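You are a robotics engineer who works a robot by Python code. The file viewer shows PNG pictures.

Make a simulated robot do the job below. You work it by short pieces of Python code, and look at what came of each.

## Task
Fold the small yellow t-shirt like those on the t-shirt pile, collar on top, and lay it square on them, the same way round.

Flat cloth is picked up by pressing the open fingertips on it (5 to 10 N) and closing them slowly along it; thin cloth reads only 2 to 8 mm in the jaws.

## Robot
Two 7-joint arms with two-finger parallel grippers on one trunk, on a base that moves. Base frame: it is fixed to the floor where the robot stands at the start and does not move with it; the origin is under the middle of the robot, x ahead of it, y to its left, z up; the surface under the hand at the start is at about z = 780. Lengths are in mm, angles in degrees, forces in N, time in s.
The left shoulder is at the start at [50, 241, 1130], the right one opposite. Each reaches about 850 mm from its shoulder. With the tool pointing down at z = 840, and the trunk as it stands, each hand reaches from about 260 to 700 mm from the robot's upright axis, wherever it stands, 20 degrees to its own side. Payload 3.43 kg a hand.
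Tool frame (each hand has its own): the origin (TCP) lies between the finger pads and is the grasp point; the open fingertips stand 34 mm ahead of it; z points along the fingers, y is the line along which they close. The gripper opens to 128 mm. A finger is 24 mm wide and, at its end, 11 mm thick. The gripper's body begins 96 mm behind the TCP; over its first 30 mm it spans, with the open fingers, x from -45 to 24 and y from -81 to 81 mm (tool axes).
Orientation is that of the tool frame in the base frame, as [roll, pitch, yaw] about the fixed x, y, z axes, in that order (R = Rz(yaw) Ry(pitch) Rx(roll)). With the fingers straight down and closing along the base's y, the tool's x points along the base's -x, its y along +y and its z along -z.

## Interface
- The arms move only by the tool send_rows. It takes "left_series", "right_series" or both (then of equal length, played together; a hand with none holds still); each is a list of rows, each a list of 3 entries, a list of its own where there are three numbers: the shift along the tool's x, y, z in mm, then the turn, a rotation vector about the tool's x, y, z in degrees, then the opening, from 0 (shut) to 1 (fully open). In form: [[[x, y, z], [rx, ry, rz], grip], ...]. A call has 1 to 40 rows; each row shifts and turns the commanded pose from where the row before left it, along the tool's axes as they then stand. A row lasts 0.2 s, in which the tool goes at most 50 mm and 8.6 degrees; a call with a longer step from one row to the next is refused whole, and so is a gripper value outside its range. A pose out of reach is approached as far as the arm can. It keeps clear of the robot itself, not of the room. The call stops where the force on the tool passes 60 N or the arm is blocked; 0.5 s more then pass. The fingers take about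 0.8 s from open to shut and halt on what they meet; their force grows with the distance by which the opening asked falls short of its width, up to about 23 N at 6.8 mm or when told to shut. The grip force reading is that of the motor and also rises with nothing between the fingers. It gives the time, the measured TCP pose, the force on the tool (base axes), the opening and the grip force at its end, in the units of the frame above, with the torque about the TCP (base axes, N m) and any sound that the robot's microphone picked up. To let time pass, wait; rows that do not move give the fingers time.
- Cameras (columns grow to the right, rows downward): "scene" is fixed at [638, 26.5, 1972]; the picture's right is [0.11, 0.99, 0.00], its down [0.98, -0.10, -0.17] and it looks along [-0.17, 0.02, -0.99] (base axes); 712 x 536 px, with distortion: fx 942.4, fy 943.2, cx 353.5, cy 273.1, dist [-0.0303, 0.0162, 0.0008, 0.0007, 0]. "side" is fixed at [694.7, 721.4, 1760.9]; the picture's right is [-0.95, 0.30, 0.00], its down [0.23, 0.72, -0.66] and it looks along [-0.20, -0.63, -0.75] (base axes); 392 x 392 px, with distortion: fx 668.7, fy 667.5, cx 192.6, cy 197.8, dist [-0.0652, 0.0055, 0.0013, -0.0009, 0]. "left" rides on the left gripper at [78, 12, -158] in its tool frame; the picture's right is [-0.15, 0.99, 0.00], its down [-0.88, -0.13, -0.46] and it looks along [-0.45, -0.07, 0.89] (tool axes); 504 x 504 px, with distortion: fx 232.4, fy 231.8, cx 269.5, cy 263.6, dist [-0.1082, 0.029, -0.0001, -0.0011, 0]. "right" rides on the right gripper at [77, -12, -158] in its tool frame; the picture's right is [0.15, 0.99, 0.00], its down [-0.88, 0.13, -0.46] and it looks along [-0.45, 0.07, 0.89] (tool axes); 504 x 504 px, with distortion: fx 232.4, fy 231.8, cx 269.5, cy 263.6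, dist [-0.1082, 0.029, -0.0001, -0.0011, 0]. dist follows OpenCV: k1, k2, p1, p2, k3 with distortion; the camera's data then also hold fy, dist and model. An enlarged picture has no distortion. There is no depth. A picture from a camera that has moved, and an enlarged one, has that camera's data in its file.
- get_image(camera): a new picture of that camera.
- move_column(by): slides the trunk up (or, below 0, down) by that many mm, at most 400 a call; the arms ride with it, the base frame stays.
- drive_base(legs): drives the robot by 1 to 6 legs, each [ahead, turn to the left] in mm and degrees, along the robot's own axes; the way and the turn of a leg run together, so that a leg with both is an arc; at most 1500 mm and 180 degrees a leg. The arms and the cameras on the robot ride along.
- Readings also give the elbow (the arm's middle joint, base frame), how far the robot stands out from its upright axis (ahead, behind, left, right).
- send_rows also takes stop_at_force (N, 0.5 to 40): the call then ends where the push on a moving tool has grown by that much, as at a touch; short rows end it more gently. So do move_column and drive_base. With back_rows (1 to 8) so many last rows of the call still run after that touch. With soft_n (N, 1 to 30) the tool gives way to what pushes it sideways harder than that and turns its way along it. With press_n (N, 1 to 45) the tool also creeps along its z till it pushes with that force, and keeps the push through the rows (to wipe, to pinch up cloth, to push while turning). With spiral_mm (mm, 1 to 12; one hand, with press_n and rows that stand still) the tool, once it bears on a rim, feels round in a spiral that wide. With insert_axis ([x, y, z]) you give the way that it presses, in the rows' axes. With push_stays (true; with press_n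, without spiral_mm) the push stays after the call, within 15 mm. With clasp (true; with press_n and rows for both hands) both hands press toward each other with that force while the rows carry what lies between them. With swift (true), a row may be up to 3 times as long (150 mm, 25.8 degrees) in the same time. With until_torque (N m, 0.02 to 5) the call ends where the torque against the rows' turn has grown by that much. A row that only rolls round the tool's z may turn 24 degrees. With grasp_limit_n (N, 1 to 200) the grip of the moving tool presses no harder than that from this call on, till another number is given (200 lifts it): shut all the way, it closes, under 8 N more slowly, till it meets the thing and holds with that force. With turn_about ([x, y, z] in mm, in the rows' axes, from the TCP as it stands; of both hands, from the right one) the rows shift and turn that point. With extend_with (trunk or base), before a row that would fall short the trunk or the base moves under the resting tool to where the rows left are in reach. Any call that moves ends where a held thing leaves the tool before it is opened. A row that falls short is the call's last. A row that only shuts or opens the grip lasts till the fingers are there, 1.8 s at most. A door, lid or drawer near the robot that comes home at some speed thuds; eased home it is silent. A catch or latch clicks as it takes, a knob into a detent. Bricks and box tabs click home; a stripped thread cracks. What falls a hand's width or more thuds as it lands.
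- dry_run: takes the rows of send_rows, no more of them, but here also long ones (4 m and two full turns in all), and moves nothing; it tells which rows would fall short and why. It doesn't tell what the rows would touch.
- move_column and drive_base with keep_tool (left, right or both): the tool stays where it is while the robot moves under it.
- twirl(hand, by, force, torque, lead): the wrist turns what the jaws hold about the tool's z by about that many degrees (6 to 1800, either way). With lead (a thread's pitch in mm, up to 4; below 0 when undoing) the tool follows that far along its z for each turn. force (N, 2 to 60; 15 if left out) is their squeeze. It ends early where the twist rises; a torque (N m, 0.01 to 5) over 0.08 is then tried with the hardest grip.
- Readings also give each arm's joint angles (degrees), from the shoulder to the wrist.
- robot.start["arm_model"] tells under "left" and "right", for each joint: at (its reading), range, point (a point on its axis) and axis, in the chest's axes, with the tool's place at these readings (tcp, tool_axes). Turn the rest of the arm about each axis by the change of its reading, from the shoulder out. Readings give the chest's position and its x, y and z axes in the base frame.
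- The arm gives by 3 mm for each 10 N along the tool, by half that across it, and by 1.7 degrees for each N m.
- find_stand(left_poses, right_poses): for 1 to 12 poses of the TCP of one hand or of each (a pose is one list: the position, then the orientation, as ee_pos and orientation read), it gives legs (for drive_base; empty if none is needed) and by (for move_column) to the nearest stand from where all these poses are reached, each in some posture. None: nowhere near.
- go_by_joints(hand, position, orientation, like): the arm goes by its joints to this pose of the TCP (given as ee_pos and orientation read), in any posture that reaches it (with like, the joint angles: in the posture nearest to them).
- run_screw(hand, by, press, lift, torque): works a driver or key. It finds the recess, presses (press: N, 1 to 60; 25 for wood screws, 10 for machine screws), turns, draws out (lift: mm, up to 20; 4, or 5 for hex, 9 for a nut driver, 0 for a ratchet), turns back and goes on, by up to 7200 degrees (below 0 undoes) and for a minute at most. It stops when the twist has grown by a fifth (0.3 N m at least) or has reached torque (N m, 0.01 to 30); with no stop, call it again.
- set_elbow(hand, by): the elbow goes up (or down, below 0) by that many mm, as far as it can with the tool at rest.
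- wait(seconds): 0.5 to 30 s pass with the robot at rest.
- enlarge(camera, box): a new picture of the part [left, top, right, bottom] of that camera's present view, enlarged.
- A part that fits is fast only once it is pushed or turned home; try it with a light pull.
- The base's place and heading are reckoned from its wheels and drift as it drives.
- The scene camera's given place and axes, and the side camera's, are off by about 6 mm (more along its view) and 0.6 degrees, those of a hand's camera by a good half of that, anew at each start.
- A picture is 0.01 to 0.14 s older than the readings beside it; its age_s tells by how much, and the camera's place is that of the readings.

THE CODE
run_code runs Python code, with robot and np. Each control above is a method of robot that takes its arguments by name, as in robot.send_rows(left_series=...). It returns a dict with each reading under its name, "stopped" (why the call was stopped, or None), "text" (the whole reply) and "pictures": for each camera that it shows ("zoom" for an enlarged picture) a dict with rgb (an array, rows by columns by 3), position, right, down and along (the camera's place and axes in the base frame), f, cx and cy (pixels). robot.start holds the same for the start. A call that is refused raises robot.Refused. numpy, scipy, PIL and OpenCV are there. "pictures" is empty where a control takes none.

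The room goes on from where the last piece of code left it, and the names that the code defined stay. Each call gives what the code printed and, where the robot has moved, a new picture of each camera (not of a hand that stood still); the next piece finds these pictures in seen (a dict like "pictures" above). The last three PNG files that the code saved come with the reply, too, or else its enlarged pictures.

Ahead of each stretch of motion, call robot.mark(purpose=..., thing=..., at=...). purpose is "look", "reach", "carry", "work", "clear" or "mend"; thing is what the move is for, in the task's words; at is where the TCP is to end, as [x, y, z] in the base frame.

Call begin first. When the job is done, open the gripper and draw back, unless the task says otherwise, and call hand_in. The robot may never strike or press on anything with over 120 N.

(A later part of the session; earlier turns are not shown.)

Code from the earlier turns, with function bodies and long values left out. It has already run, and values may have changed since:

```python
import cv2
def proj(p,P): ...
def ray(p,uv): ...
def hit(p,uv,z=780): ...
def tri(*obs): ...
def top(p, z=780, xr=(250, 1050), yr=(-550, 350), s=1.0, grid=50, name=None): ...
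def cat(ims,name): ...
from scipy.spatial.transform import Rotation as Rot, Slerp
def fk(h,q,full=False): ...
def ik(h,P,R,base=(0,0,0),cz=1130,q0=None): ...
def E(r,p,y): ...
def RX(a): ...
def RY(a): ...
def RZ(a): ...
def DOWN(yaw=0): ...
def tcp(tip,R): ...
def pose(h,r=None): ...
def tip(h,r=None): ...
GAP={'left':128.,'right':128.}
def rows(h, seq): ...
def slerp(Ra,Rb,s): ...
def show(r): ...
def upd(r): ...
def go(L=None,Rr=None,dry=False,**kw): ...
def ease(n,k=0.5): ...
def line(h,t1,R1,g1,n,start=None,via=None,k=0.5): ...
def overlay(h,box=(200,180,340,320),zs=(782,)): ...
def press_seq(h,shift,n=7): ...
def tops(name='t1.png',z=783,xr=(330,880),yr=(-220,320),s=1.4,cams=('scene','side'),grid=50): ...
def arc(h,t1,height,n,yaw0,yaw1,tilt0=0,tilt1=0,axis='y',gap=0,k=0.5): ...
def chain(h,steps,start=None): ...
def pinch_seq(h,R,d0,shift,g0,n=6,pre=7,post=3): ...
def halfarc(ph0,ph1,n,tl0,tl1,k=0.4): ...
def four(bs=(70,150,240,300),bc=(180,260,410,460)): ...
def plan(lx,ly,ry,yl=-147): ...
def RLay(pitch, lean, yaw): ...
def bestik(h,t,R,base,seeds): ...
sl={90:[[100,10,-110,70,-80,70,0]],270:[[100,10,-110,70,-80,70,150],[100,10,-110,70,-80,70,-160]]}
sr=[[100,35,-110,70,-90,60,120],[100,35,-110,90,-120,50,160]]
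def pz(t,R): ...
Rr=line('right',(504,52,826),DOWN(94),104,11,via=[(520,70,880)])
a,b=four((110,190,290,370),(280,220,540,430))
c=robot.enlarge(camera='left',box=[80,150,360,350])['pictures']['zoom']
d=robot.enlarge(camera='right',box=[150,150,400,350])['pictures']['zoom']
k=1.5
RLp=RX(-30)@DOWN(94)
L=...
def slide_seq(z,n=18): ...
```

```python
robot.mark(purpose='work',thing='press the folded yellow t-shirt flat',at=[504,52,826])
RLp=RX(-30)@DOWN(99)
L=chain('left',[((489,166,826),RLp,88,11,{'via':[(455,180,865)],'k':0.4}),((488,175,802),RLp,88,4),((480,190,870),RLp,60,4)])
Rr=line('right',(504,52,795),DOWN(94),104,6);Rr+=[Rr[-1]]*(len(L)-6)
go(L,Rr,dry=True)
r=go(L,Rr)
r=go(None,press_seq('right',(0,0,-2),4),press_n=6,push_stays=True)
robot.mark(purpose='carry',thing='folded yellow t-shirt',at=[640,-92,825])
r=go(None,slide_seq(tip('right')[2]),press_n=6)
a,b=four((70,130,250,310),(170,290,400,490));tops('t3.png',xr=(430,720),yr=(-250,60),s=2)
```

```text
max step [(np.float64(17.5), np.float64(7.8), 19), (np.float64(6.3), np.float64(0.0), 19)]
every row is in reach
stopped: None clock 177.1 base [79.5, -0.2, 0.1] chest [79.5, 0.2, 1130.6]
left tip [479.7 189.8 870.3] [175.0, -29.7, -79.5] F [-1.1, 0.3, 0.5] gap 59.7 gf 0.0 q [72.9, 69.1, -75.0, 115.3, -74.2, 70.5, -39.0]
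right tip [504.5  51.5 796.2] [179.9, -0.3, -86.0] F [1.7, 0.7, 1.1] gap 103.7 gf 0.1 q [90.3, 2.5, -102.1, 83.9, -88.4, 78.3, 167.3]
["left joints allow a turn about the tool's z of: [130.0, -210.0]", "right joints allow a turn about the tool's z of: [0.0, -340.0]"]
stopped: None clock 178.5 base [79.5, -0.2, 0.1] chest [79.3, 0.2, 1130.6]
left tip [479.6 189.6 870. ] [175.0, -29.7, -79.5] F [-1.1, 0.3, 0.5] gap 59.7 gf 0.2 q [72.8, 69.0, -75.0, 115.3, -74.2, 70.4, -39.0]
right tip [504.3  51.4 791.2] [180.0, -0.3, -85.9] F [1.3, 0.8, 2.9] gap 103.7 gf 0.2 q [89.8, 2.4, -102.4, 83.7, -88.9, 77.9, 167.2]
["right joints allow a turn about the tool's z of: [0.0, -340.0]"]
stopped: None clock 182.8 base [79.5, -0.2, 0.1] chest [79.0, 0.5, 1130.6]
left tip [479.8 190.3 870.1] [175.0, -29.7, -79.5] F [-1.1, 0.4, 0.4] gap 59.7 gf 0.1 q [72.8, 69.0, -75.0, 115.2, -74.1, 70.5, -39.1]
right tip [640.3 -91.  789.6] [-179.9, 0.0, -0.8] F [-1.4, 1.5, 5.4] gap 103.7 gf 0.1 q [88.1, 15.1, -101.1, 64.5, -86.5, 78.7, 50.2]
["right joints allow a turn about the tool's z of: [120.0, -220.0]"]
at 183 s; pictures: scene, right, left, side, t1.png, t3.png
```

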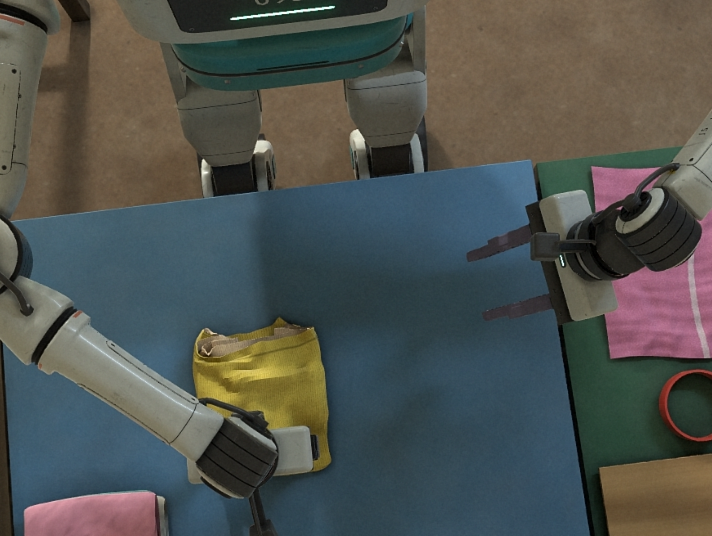

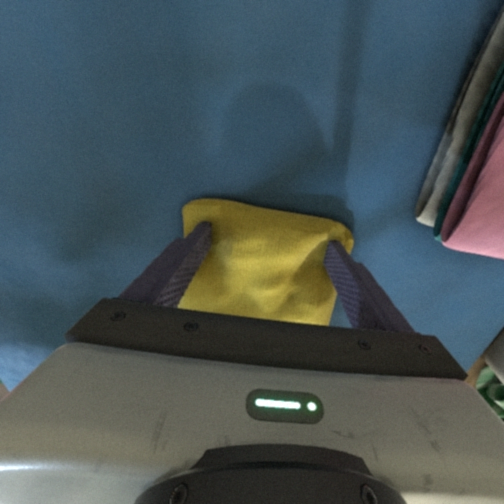

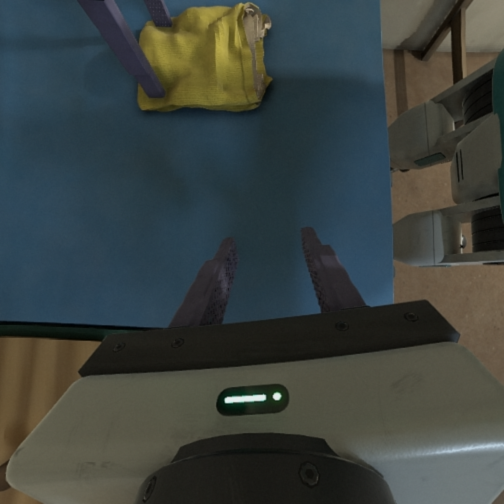

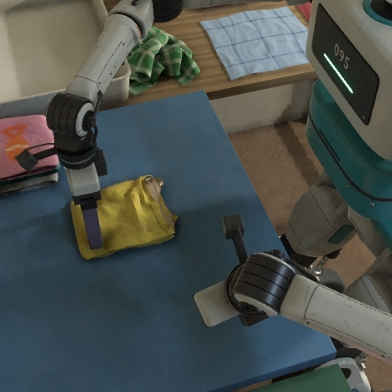

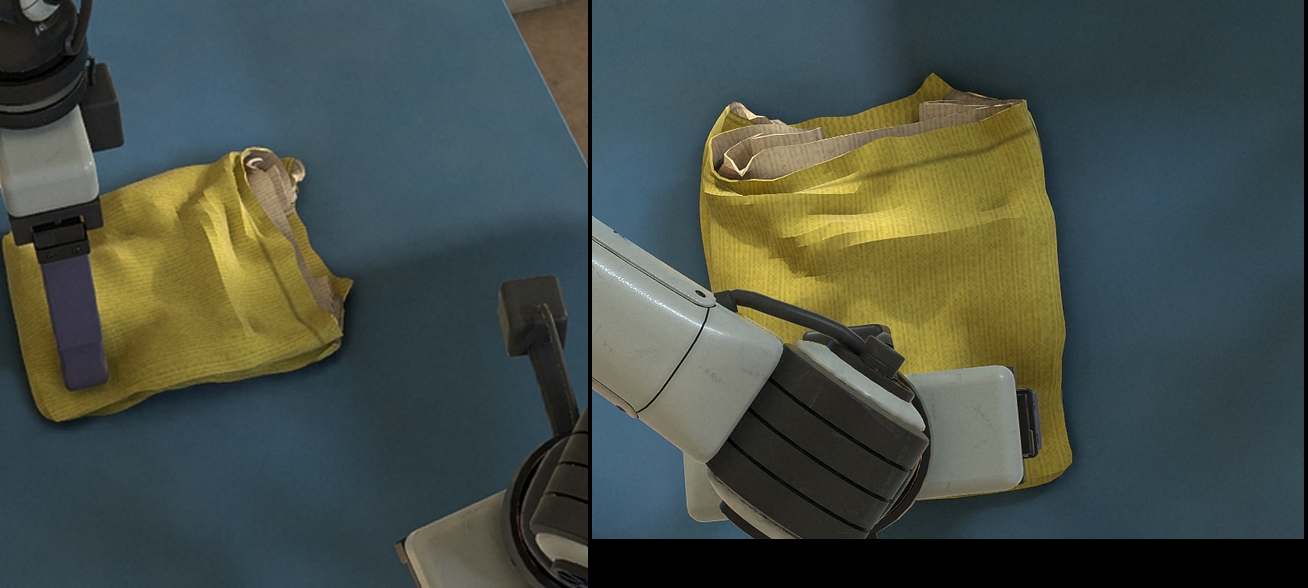

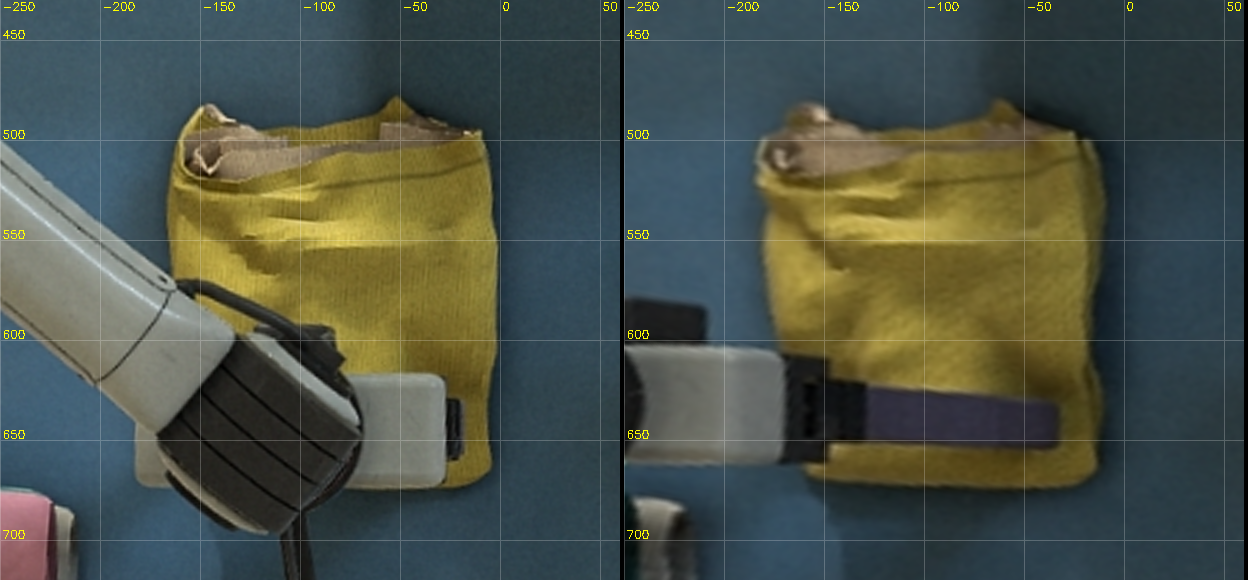

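```python
robot.mark(purpose='reach',thing='fold corners of the folded yellow t-shirt',at=[668,-148,822])
RRg=RLay(-12,5,90);RLg=RLay(-12,-17,90)
Rr=chain('right',[((640,-93,835),DOWN(179),104,2),((655,-146,862),RLay(-4,3,90),32,11,{'k':0.3})])
go(None,Rr,dry=True)
r=go(None,Rr)
r=upd(robot.drive_base(legs=[[72,-16]],keep_tool='right'))
```

```text
max step [(np.float64(22.7), np.float64(8.1), 13)]
every row is in reach
stopped: None clock 186.0 base [79.5, -0.2, 0.1] chest [79.6, 0.3, 1130.6]
left tip [480.2 190.1 869.9] [174.9, -29.7, -79.5] F [-1.5, 0.6, 0.5] gap 59.7 gf 0.0 q [72.8, 69.0, -75.0, 115.2, -74.1, 70.5, -39.1]
right tip [ 655.2 -146.   859.6] [176.1, 3.1, -90.4] F [0.5, 0.2, -0.5] gap 31.7 gf 0.0 q [94.2, 20.6, -99.0, 59.6, -77.9, 86.6, 128.4]
["right joints allow a turn about the tool's z of: [40.0, -300.0]"]
stopped: None clock 189.2 base [151.0, -7.7, -15.9] chest [151.5, -9.4, 1130.6]
left tip [589.2  63.6 869.9] [174.7, -29.6, -95.5] F [-2.2, -0.3, 1.5] gap 59.7 gf 0.0 q [72.5, 68.6, -74.6, 114.7, -74.1, 71.0, -39.3]
right tip [ 656.2 -145.5  859.1] [175.9, 3.1, -90.6] F [0.4, -0.2, -0.3] gap 31.7 gf 0.1 q [93.8, 3.3, -97.5, 59.6, -78.1, 86.8, 130.1]
at 189 s; pictures: scene, right, left, side
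```

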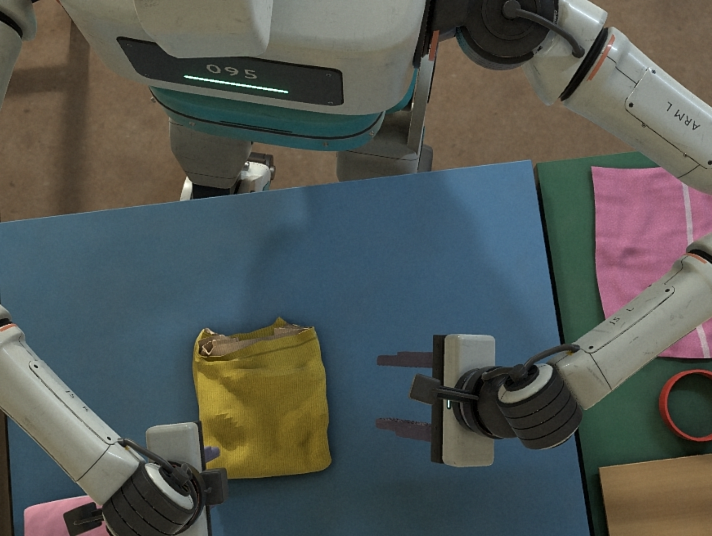

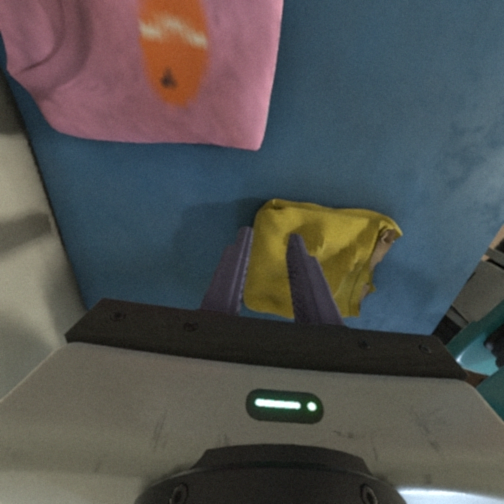

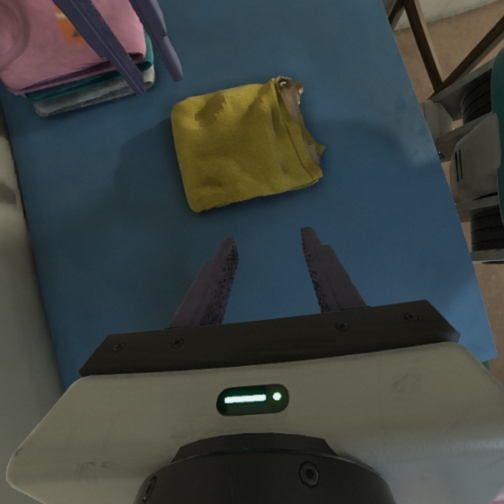

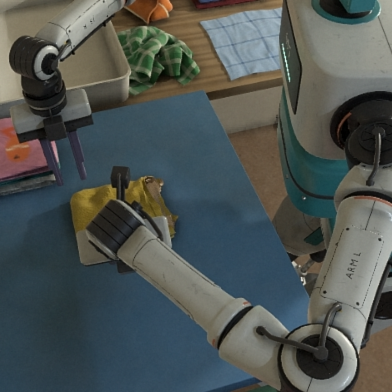

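```python
import inspect
print(tip('left'),tip('right'),GAP)
```

```text
[589.17110459  63.55577502 869.86356241] [ 656.18842516 -145.5406705   859.13663926] {'left': np.float64(60.0), 'right': np.float64(32.0)}
at 189 s; pictures: none, as the robot has not moved
```

```python
ims={c:robot.get_image(camera=c)['pictures'][c] for c in ('scene','side','left','right')}
cat([ims['left']['rgb'],ims['right']['rgb']],'t2.png')
cat([top(ims[c],800,(420,940),(-450,100),1.3) for c in ('scene','side','right')],'t1.png')
cat([ims['scene']['rgb'],cv2.resize(ims['side']['rgb'],(536,536))],'t3.png')
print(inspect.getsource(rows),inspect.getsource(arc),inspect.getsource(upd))
```

```text
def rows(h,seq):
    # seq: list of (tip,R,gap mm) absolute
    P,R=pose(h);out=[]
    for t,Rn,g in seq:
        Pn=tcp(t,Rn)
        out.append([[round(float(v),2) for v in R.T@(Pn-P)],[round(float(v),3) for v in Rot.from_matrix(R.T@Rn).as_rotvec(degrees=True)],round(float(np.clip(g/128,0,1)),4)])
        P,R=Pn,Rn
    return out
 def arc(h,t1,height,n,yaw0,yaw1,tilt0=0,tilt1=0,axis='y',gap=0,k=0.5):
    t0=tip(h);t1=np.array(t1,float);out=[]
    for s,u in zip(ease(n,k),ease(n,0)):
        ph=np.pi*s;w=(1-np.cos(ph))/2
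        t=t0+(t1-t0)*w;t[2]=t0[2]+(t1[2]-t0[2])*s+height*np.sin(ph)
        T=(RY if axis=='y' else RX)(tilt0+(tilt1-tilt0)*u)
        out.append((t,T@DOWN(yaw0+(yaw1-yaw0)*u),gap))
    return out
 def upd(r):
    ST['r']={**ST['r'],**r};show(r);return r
at 189 s; pictures: t2.png, t3.png
```

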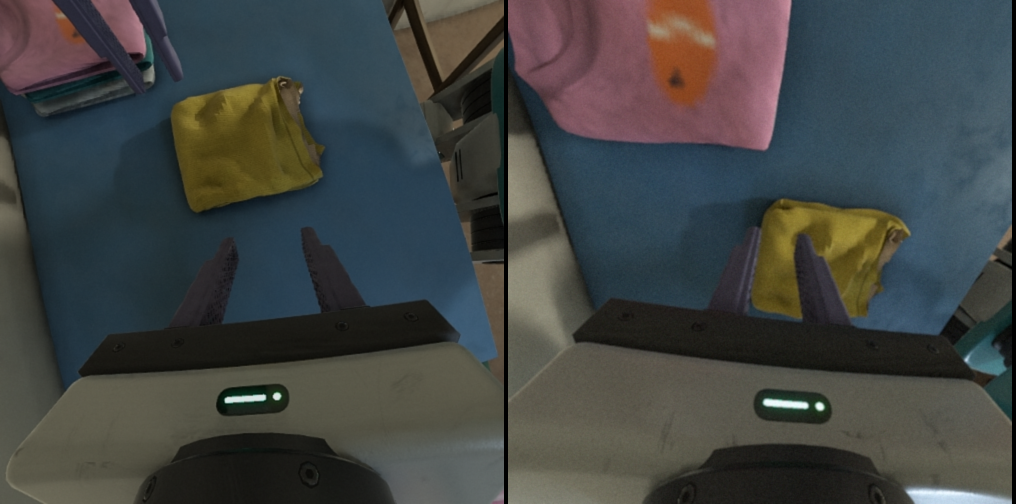

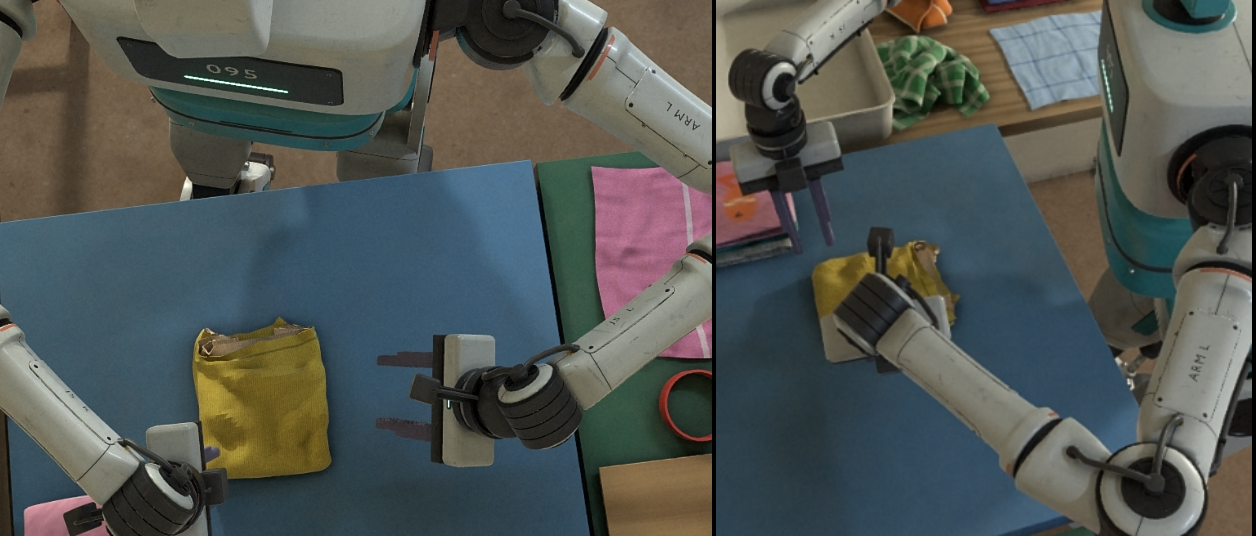

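View t1.png

```text
The path t1.png is not an absolute path, it should start with `/`. Maybe you meant /t1.png?
```

```python
import os;print(os.getcwd())
cat([top(ims[c],795,(450,900),(-400,50),1.5) for c in ('left','right')],'u1.png')
cat([top(ims[c],795,(450,900),(-400,50),1.5) for c in ('scene','side')],'u2.png')
```

```text
/workdir/runs/start0
at 189 s; pictures: u1.png, u2.png
```

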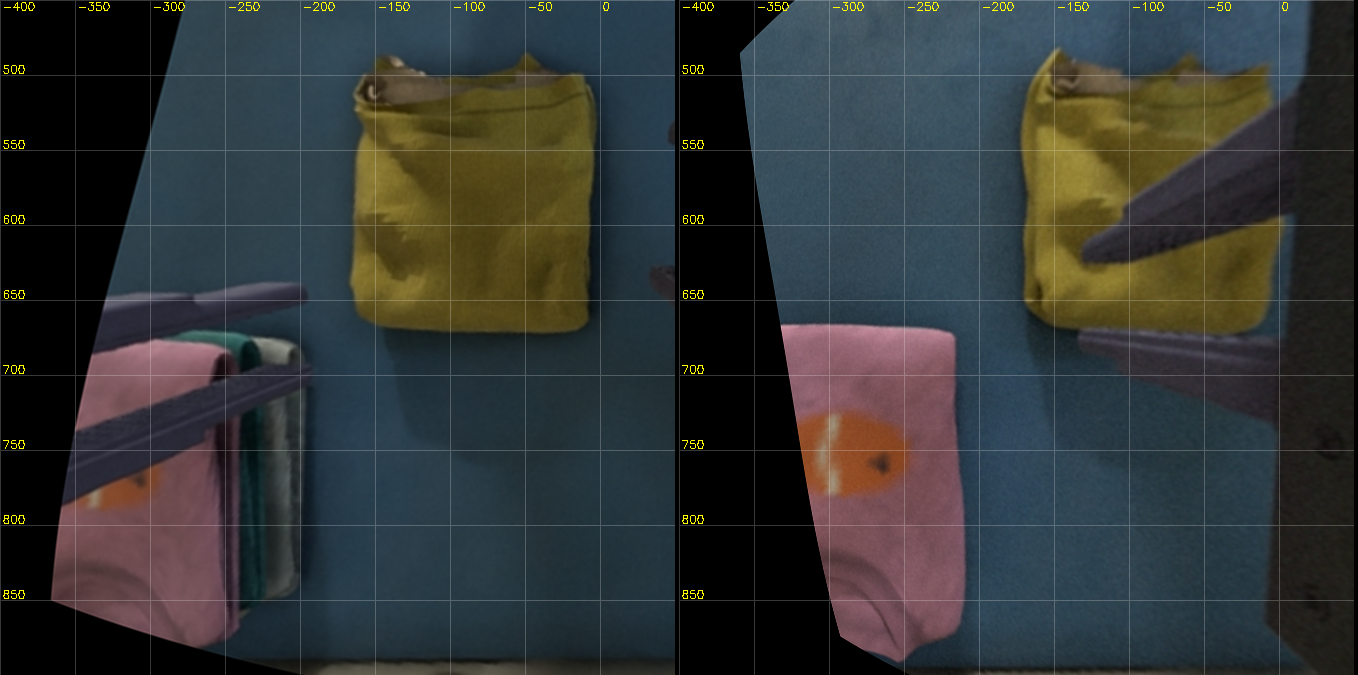

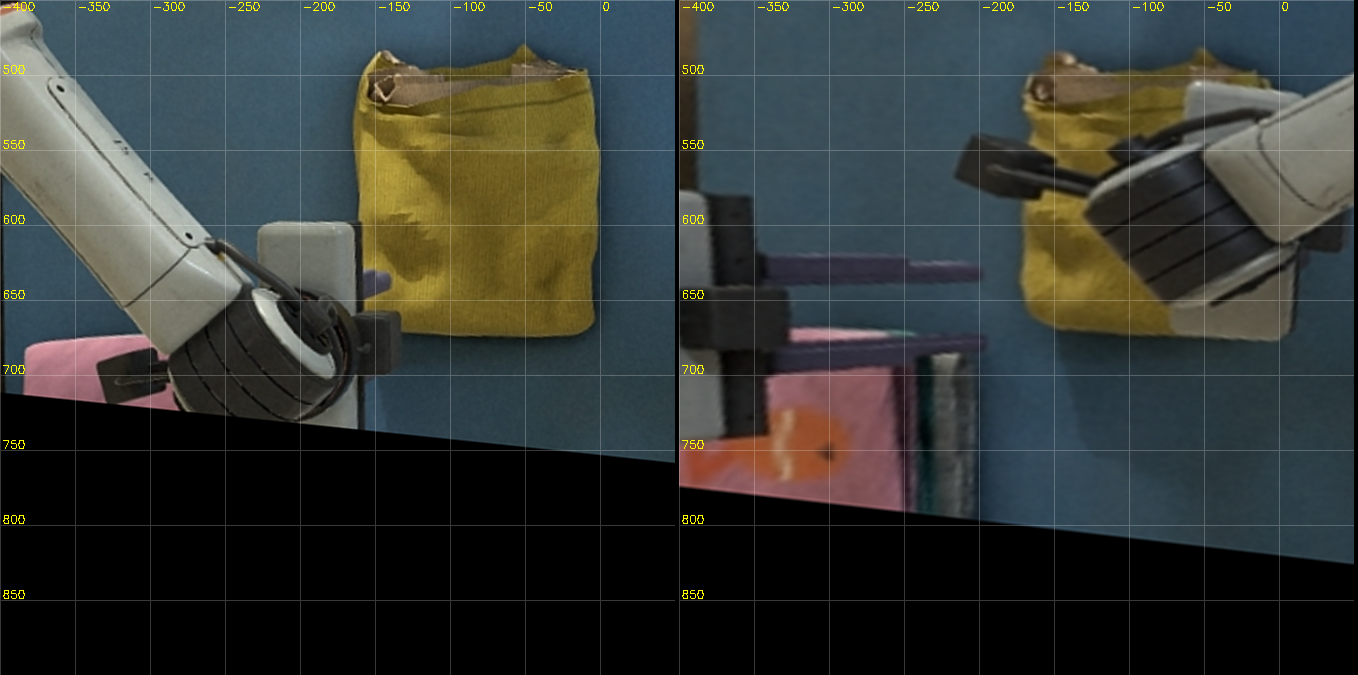

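```python
cat([top(ims[c],824,(600,920),(-420,-150),2.2) for c in ('right','left','side')],'u3.png')
L=line('left',(661,-33,826),RLg,32,9,via=[(640,10,865)])
Rr=line('right',(657,-146,826),RRg,32,9)
go(L,Rr,dry=True)
print(E(RLg) if callable(E) else None)
```

```text
max step [(np.float64(18.8), np.float64(1.8), 9), (np.float64(4.8), np.float64(0.9), 9)]
every row is in reach
Traceback (most recent call last):
  File "code76", line 5, in <module>
    print(E(RLg) if callable(E) else None)
          ~^^^^^
TypeError: E() missing 2 required positional arguments: 'p' and 'y'
at 189 s; pictures: scene, side, u3.png
```

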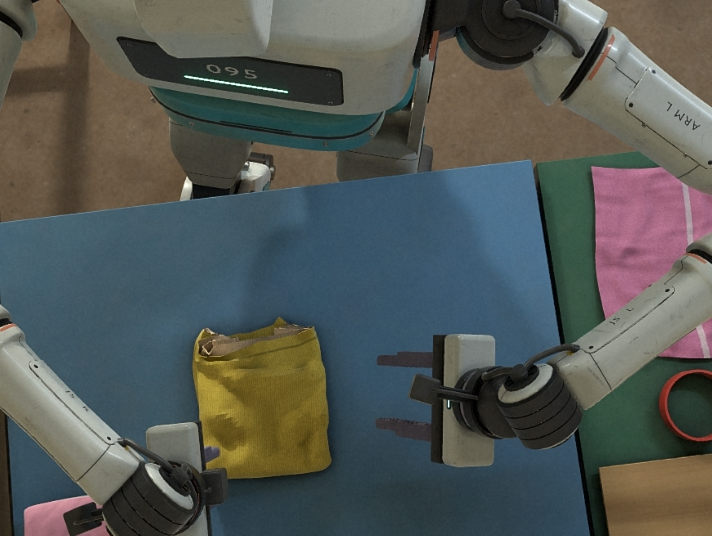

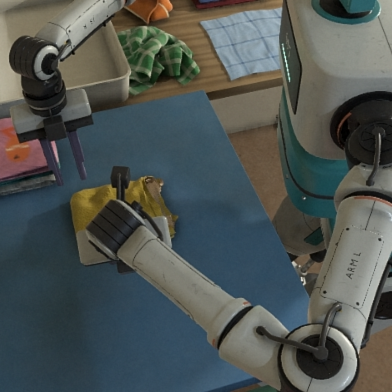

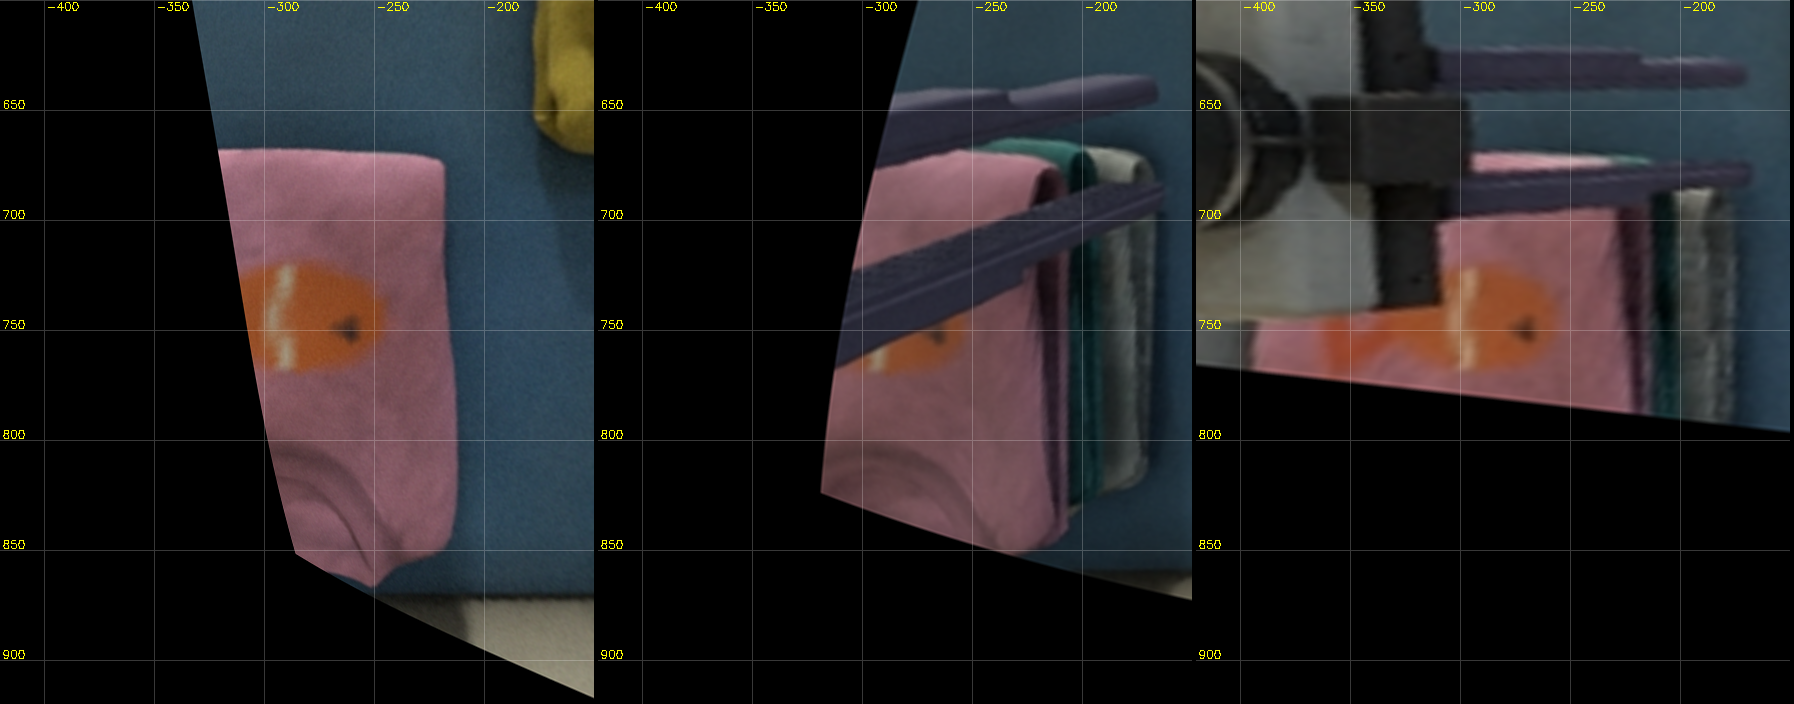

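```python
robot.mark(purpose="reach",thing="fold corners of the folded yellow t-shirt",at=[660,-90,822])
r=go(L,Rr)
pl,il=overlay('left',(190,180,350,340),zs=(784,));pr,ir=overlay('right',(190,180,350,340),zs=(784,))
cat([il,ir],'v1.png')
```

```text
stopped: None clock 191.5 base [151.0, -7.7, -15.9] chest [151.5, -9.4, 1130.6]
left tip [661.  -32.6 826. ] [167.6, -16.6, -86.2] F [-0.4, 0.5, 2.0] gap 31.5 gf 0.0 q [77.6, 36.6, -80.6, 83.9, -81.8, 81.2, -27.1]
right tip [ 656.7 -145.8  826.4] [167.9, 4.9, -91.0] F [1.2, -0.2, -0.6] gap 31.7 gf 0.0 q [88.4, -4.5, -97.7, 40.2, -75.0, 92.1, 119.0]
["left joints allow a turn about the tool's z of: [140.0, -200.0]", "right joints allow a turn about the tool's z of: [50.0, -290.0]"]
at 191 s; pictures: scene, right, left, side, v1.png
```

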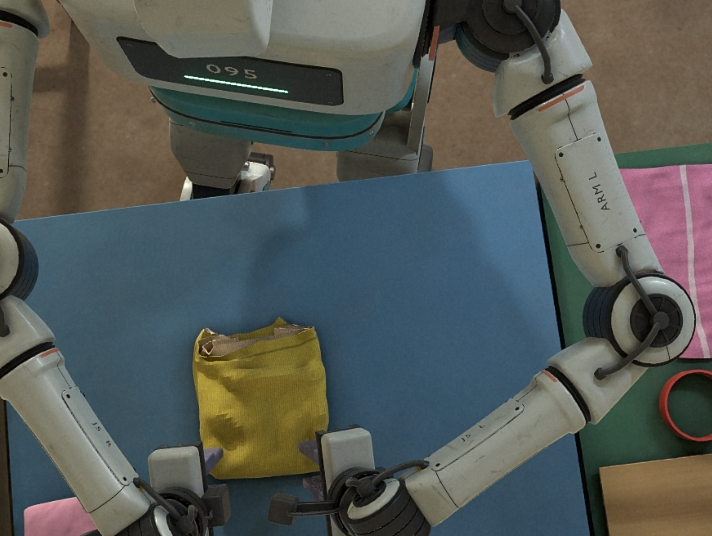

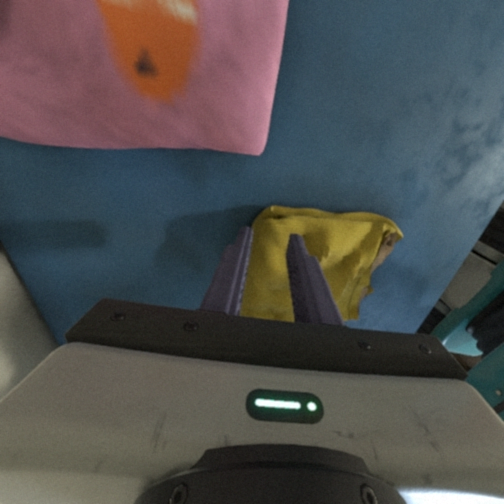

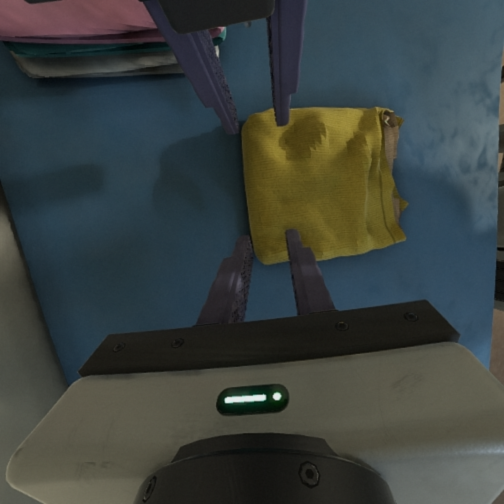

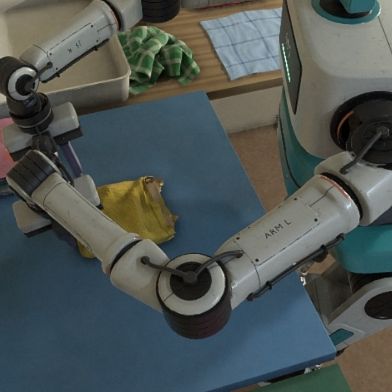

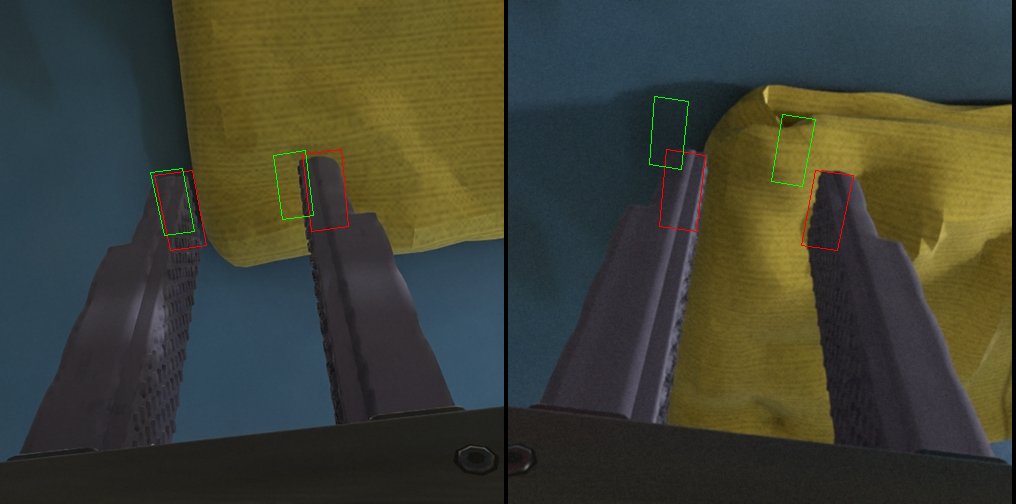

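```python
robot.mark(purpose="reach",thing="fold corners of the folded yellow t-shirt",at=[660,-90,820])
r=go(line('left',(662,-32,797),RLg,32,4),line('right',(657,-143,797),RRg,32,4))
r=go(pinch_seq('left',RLg,(0,0,0),(0,0,-1),32,n=6,pre=7,post=3),pinch_seq('right',RRg,(0,0,0),(0,0,-1),32,n=6,pre=7,post=3),press_n=8)
a=robot.enlarge(camera='left',box=[170,60,430,320])['pictures']['zoom'];b=robot.enlarge(camera='right',box=[190,150,430,390])['pictures']['zoom']
cat([a['rgb'],b['rgb']],'v2.png')
```

```text
stopped: None clock 192.7 base [151.1, -7.7, -15.9] chest [151.6, -9.5, 1130.6]
left tip [662.1 -32.7 796.8] [167.4, -16.6, -86.7] F [-1.6, 1.2, 1.0] gap 31.7 gf 0.0 q [74.9, 35.8, -81.5, 81.9, -83.2, 78.9, -29.6]
right tip [ 657.5 -142.9  796. ] [167.9, 4.9, -91.0] F [0.6, 0.3, -0.5] gap 31.7 gf 0.0 q [85.4, -6.1, -98.8, 37.5, -76.1, 89.7, 117.6]
["left joints allow a turn about the tool's z of: [140.0, -200.0]", "right joints allow a turn about the tool's z of: [50.0, -290.0]"]
stopped: None clock 201.7 base [151.0, -7.7, -15.9] chest [150.2, -9.2, 1130.6]
left tip [658.9 -36.  789.5] [167.5, -16.9, -86.3] F [-2.9, 1.3, 8.6] gap 7.4 gf 11.8 q [74.0, 35.7, -81.7, 82.2, -83.8, 77.6, -29.0]
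right tip [ 654.  -142.1  788.7] [168.1, 4.7, -90.9] F [-1.6, 0.3, 8.8] gap 7.0 gf 21.0 q [84.7, -5.7, -99.1, 38.6, -76.6, 88.8, 118.2]
["left joints allow a turn about the tool's z of: [140.0, -200.0]", "right joints allow a turn about the tool's z of: [50.0, -290.0]"]
at 202 s; pictures: scene, right, left, side, v2.png
```

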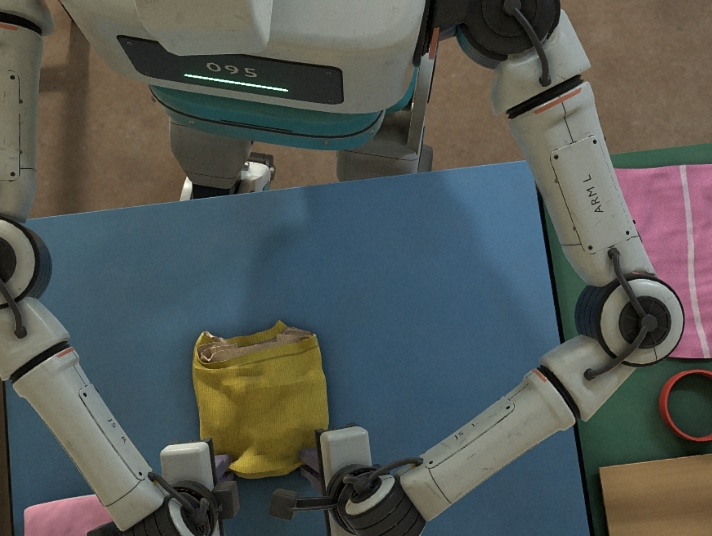

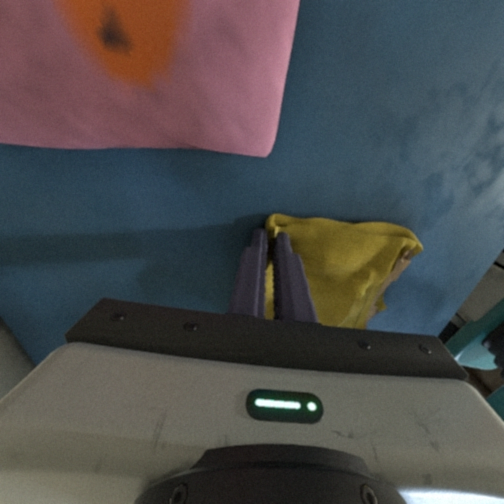

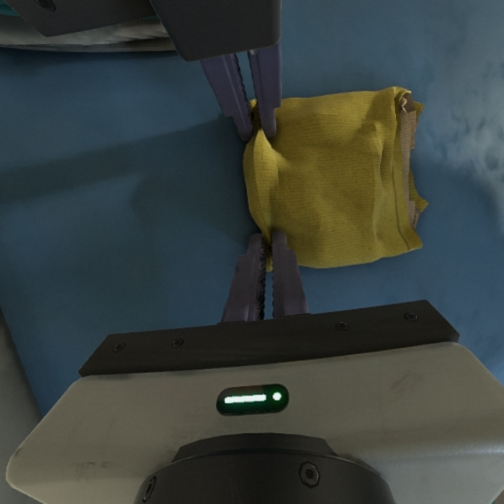

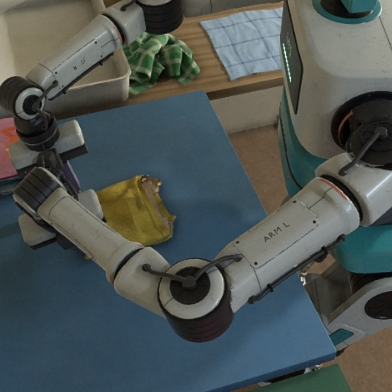

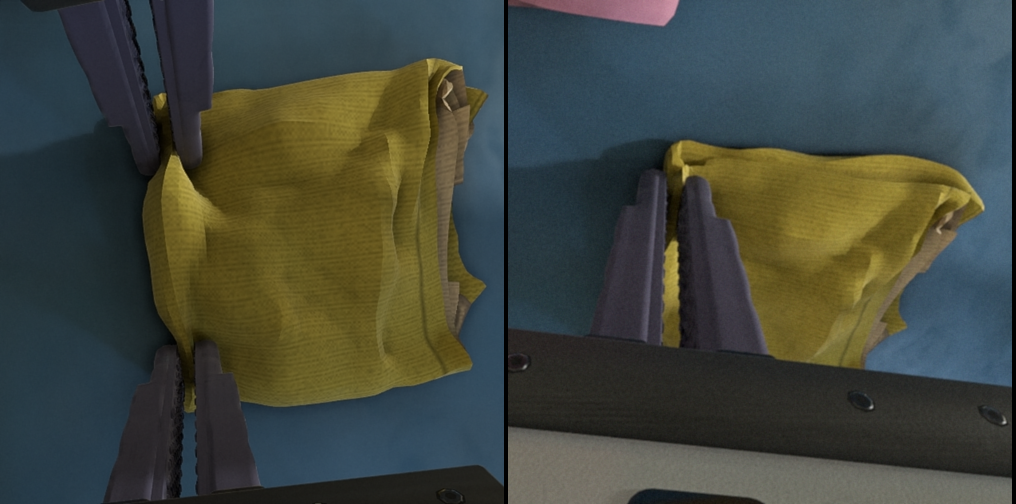

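```python
tl,tr=tip('left'),tip('right');print(tl,tr)
RLh=RLay(5,-19,90);RRh=RLay(5,4,90)
L=line('left',(560,-35,1000),RLh,0,14,via=[(650,-35.5,850),(545,-35,890)])
Rr=line('right',(558,-143,1000),RRh,0,14,via=[(646,-142.5,850),(543,-143,890)])
for a,b in zip(L,Rr):print(a[0].round(),b[0].round())
go(L,Rr,dry=True)
```

```text
[658.87910212 -36.00436369 789.53946842] [ 654.03274135 -142.06417593  788.74256631]
[657. -36. 797.] [ 653. -142.  796.]
[654. -36. 806.] [ 649. -142.  806.]
[648. -36. 818.] [ 644. -142.  817.]
[639. -36. 830.] [ 635. -142.  830.]
[628. -36. 844.] [ 624. -142.  844.]
[615. -35. 860.] [ 611. -143.  859.]
[600. -35. 876.] [ 597. -143.  876.]
[587. -35. 894.] [ 584. -143.  894.]
[575. -35. 913.] [ 573. -143.  913.]
[567. -35. 932.] [ 564. -143.  932.]
[561. -35. 952.] [ 559. -143.  952.]
[559. -35. 970.] [ 557. -143.  970.]
[559. -35. 987.] [ 557. -143.  987.]
[ 560.  -35. 1000.] [ 558. -143. 1000.]
max step [(np.float64(22.8), np.float64(1.2), 14), (np.float64(22.7), np.float64(1.2), 14)]
every row is in reach
at 202 s; pictures: scene, side
```

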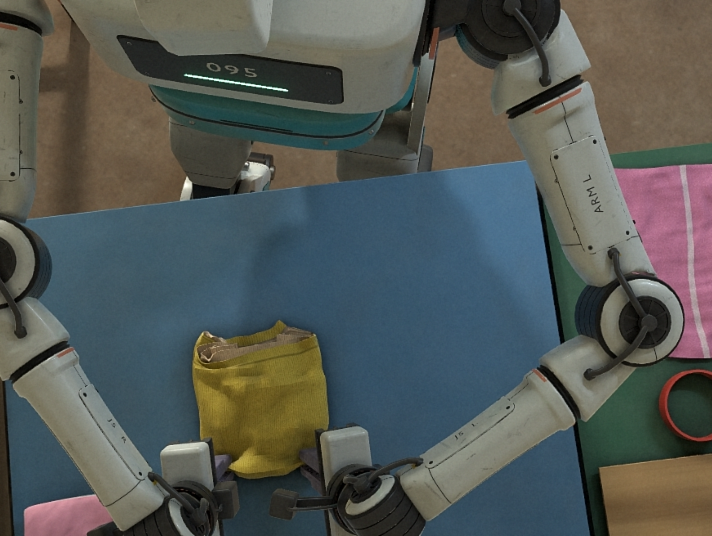

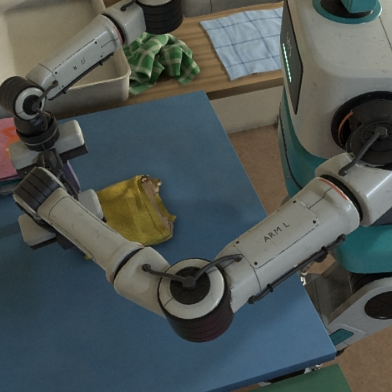

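```python
robot.mark(purpose="carry",thing="folded yellow t-shirt to the t-shirt pile",at=[556,-89,1034])
r=go(L,Rr)
a=robot.enlarge(camera='side',box=[40,110,210,280])['pictures']['zoom'];b=robot.enlarge(camera='left',box=[170,110,390,330])['pictures']['zoom'];c=robot.enlarge(camera='right',box=[150,130,370,350])['pictures']['zoom']
cat([cv2.resize(a['rgb'],(504,504),interpolation=cv2.INTER_CUBIC),b['rgb'],c['rgb']],'v3.png')
```

```text
stopped: None clock 204.8 base [151.0, -7.7, -15.9] chest [151.6, -9.5, 1130.4]
left tip [560.8 -34.7 996. ] [-175.0, -18.7, -91.6] F [-1.1, 0.4, -0.8] gap 4.6 gf 22.9 q [95.3, 43.8, -71.5, 120.3, -81.1, 88.5, 3.6]
right tip [ 559.  -143.3  995.9] [-175.3, 4.4, -90.0] F [-0.5, 0.4, -1.1] gap 6.3 gf 19.1 q [108.9, 20.5, -88.4, 97.0, -73.4, 89.8, 152.1]
["left joints allow a turn about the tool's z of: [170.0, -170.0]", "right joints allow a turn about the tool's z of: [20.0, -320.0]"]
at 206 s; pictures: scene, right, left, side, v3.png
```

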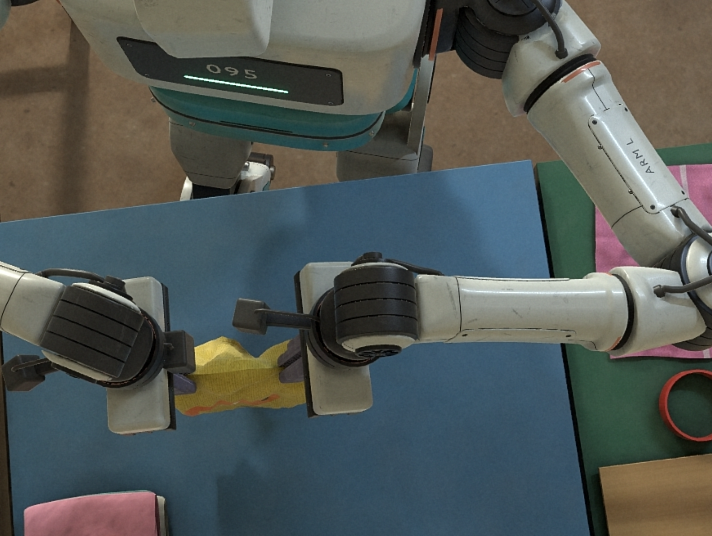

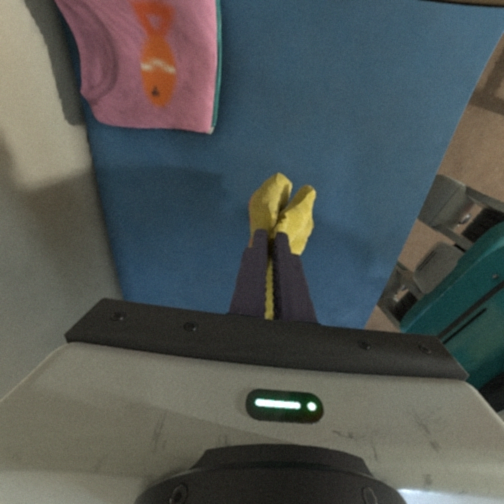

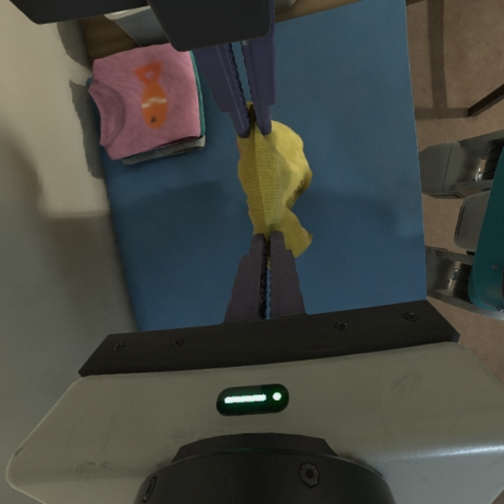

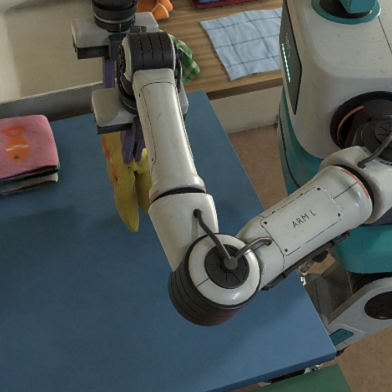

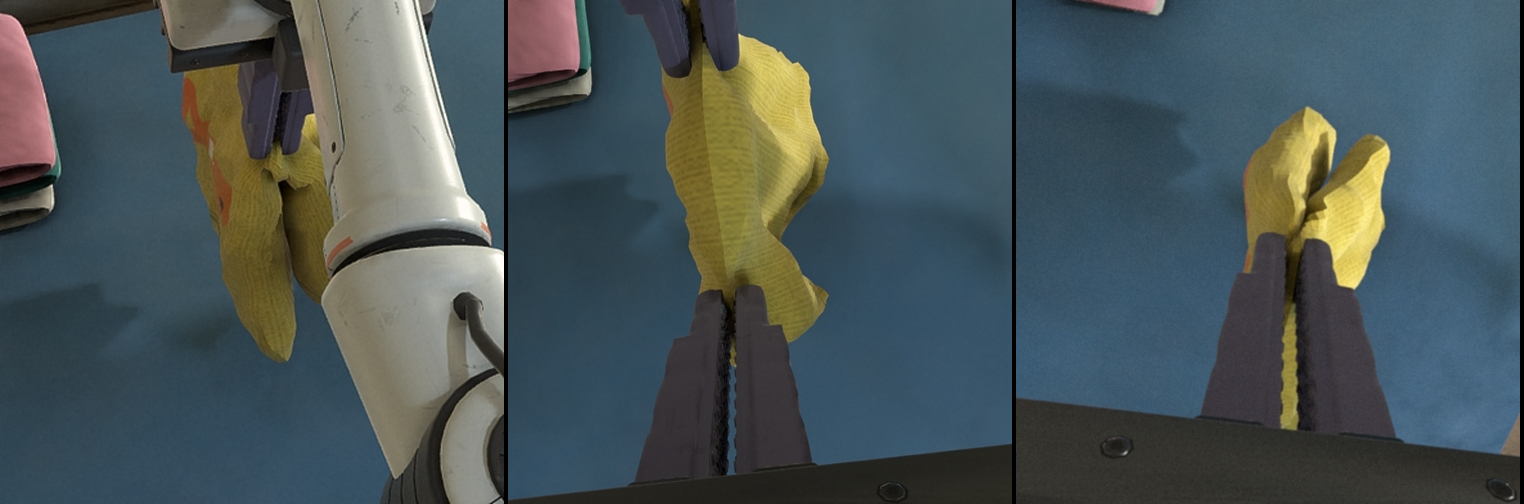

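```python
ps=robot.enlarge(camera='side',box=[90,120,210,240])['pictures']['zoom']
pc=robot.enlarge(camera='scene',box=[160,300,330,470])['pictures']['zoom']
print(ps['rgb'].shape,pc['rgb'].shape)
cat([cv2.resize(ps['rgb'],None,fx=1.5,fy=1.5,interpolation=cv2.INTER_CUBIC),pc['rgb']],'v4.png')
# end of collar half in the earlier side enlargement
uv=np.array([285,360])*a['rgb'].shape[0]/504
for z in (790,800,810,820,830,840,850): print(z,hit(a,uv,z) )
```

```text
(392, 392, 3) (539, 712, 3)
790 [564.8346221  -42.95543568 790.        ]
800 [566.17219938 -35.08278725 800.        ]
810 [567.50977666 -27.21013883 810.        ]
820 [568.84735393 -19.3374904  820.        ]
830 [570.18493121 -11.46484197 830.        ]
840 [571.52250849  -3.59219355 840.        ]
850 [572.86008577   4.28045488 850.        ]
at 206 s; pictures: v4.png
```

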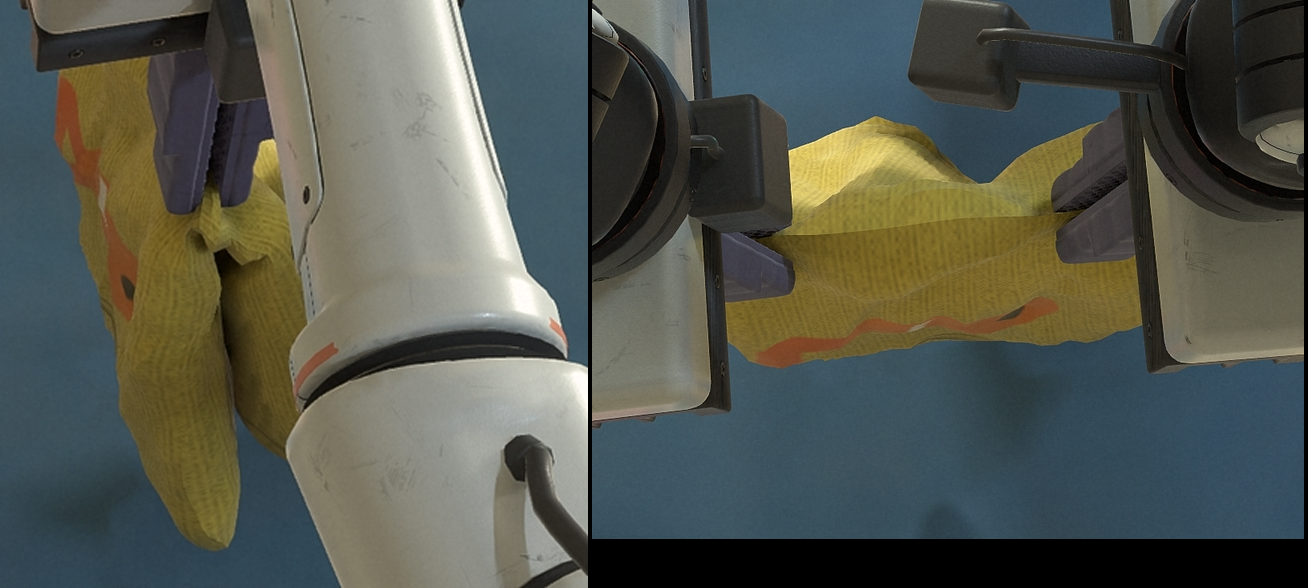

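```python
pL=robot.enlarge(camera='left',box=[60,10,240,190])['pictures']['zoom'];pR=robot.enlarge(camera='right',box=[40,0,240,200])['pictures']['zoom']
cat([top(p,824,(620,940),(-440,-160),2.2,grid=25) for p in (pL,pR)],'v5.png')
cat([pL['rgb'],pR['rgb']],'v6.png')
for pit in (35,45,55):
    print('pitch',pit)
    L=line('left',(865,-249.5,1025),RLay(pit,-22,90),0,16,via=[(600,-90,1050),(790,-240,1050)])
    Rr=line('right',(865,-357.5,1025),RLay(pit,3,90),0,16,via=[(599,-198,1050),(790,-348,1050)])
    go(L,Rr,dry=True)
```

```text
pitch 35
max step [(np.float64(35.9), np.float64(1.9), 16), (np.float64(36.0), np.float64(1.9), 16)]
every row is in reach
pitch 45
max step [(np.float64(35.7), np.float64(2.5), 16), (np.float64(35.7), np.float64(2.5), 16)]
every row is in reach
pitch 55
max step [(np.float64(35.5), np.float64(3.1), 16), (np.float64(35.5), np.float64(3.1), 16)]
every row is in reach
at 206 s; pictures: scene, side, v5.png, v6.png
```

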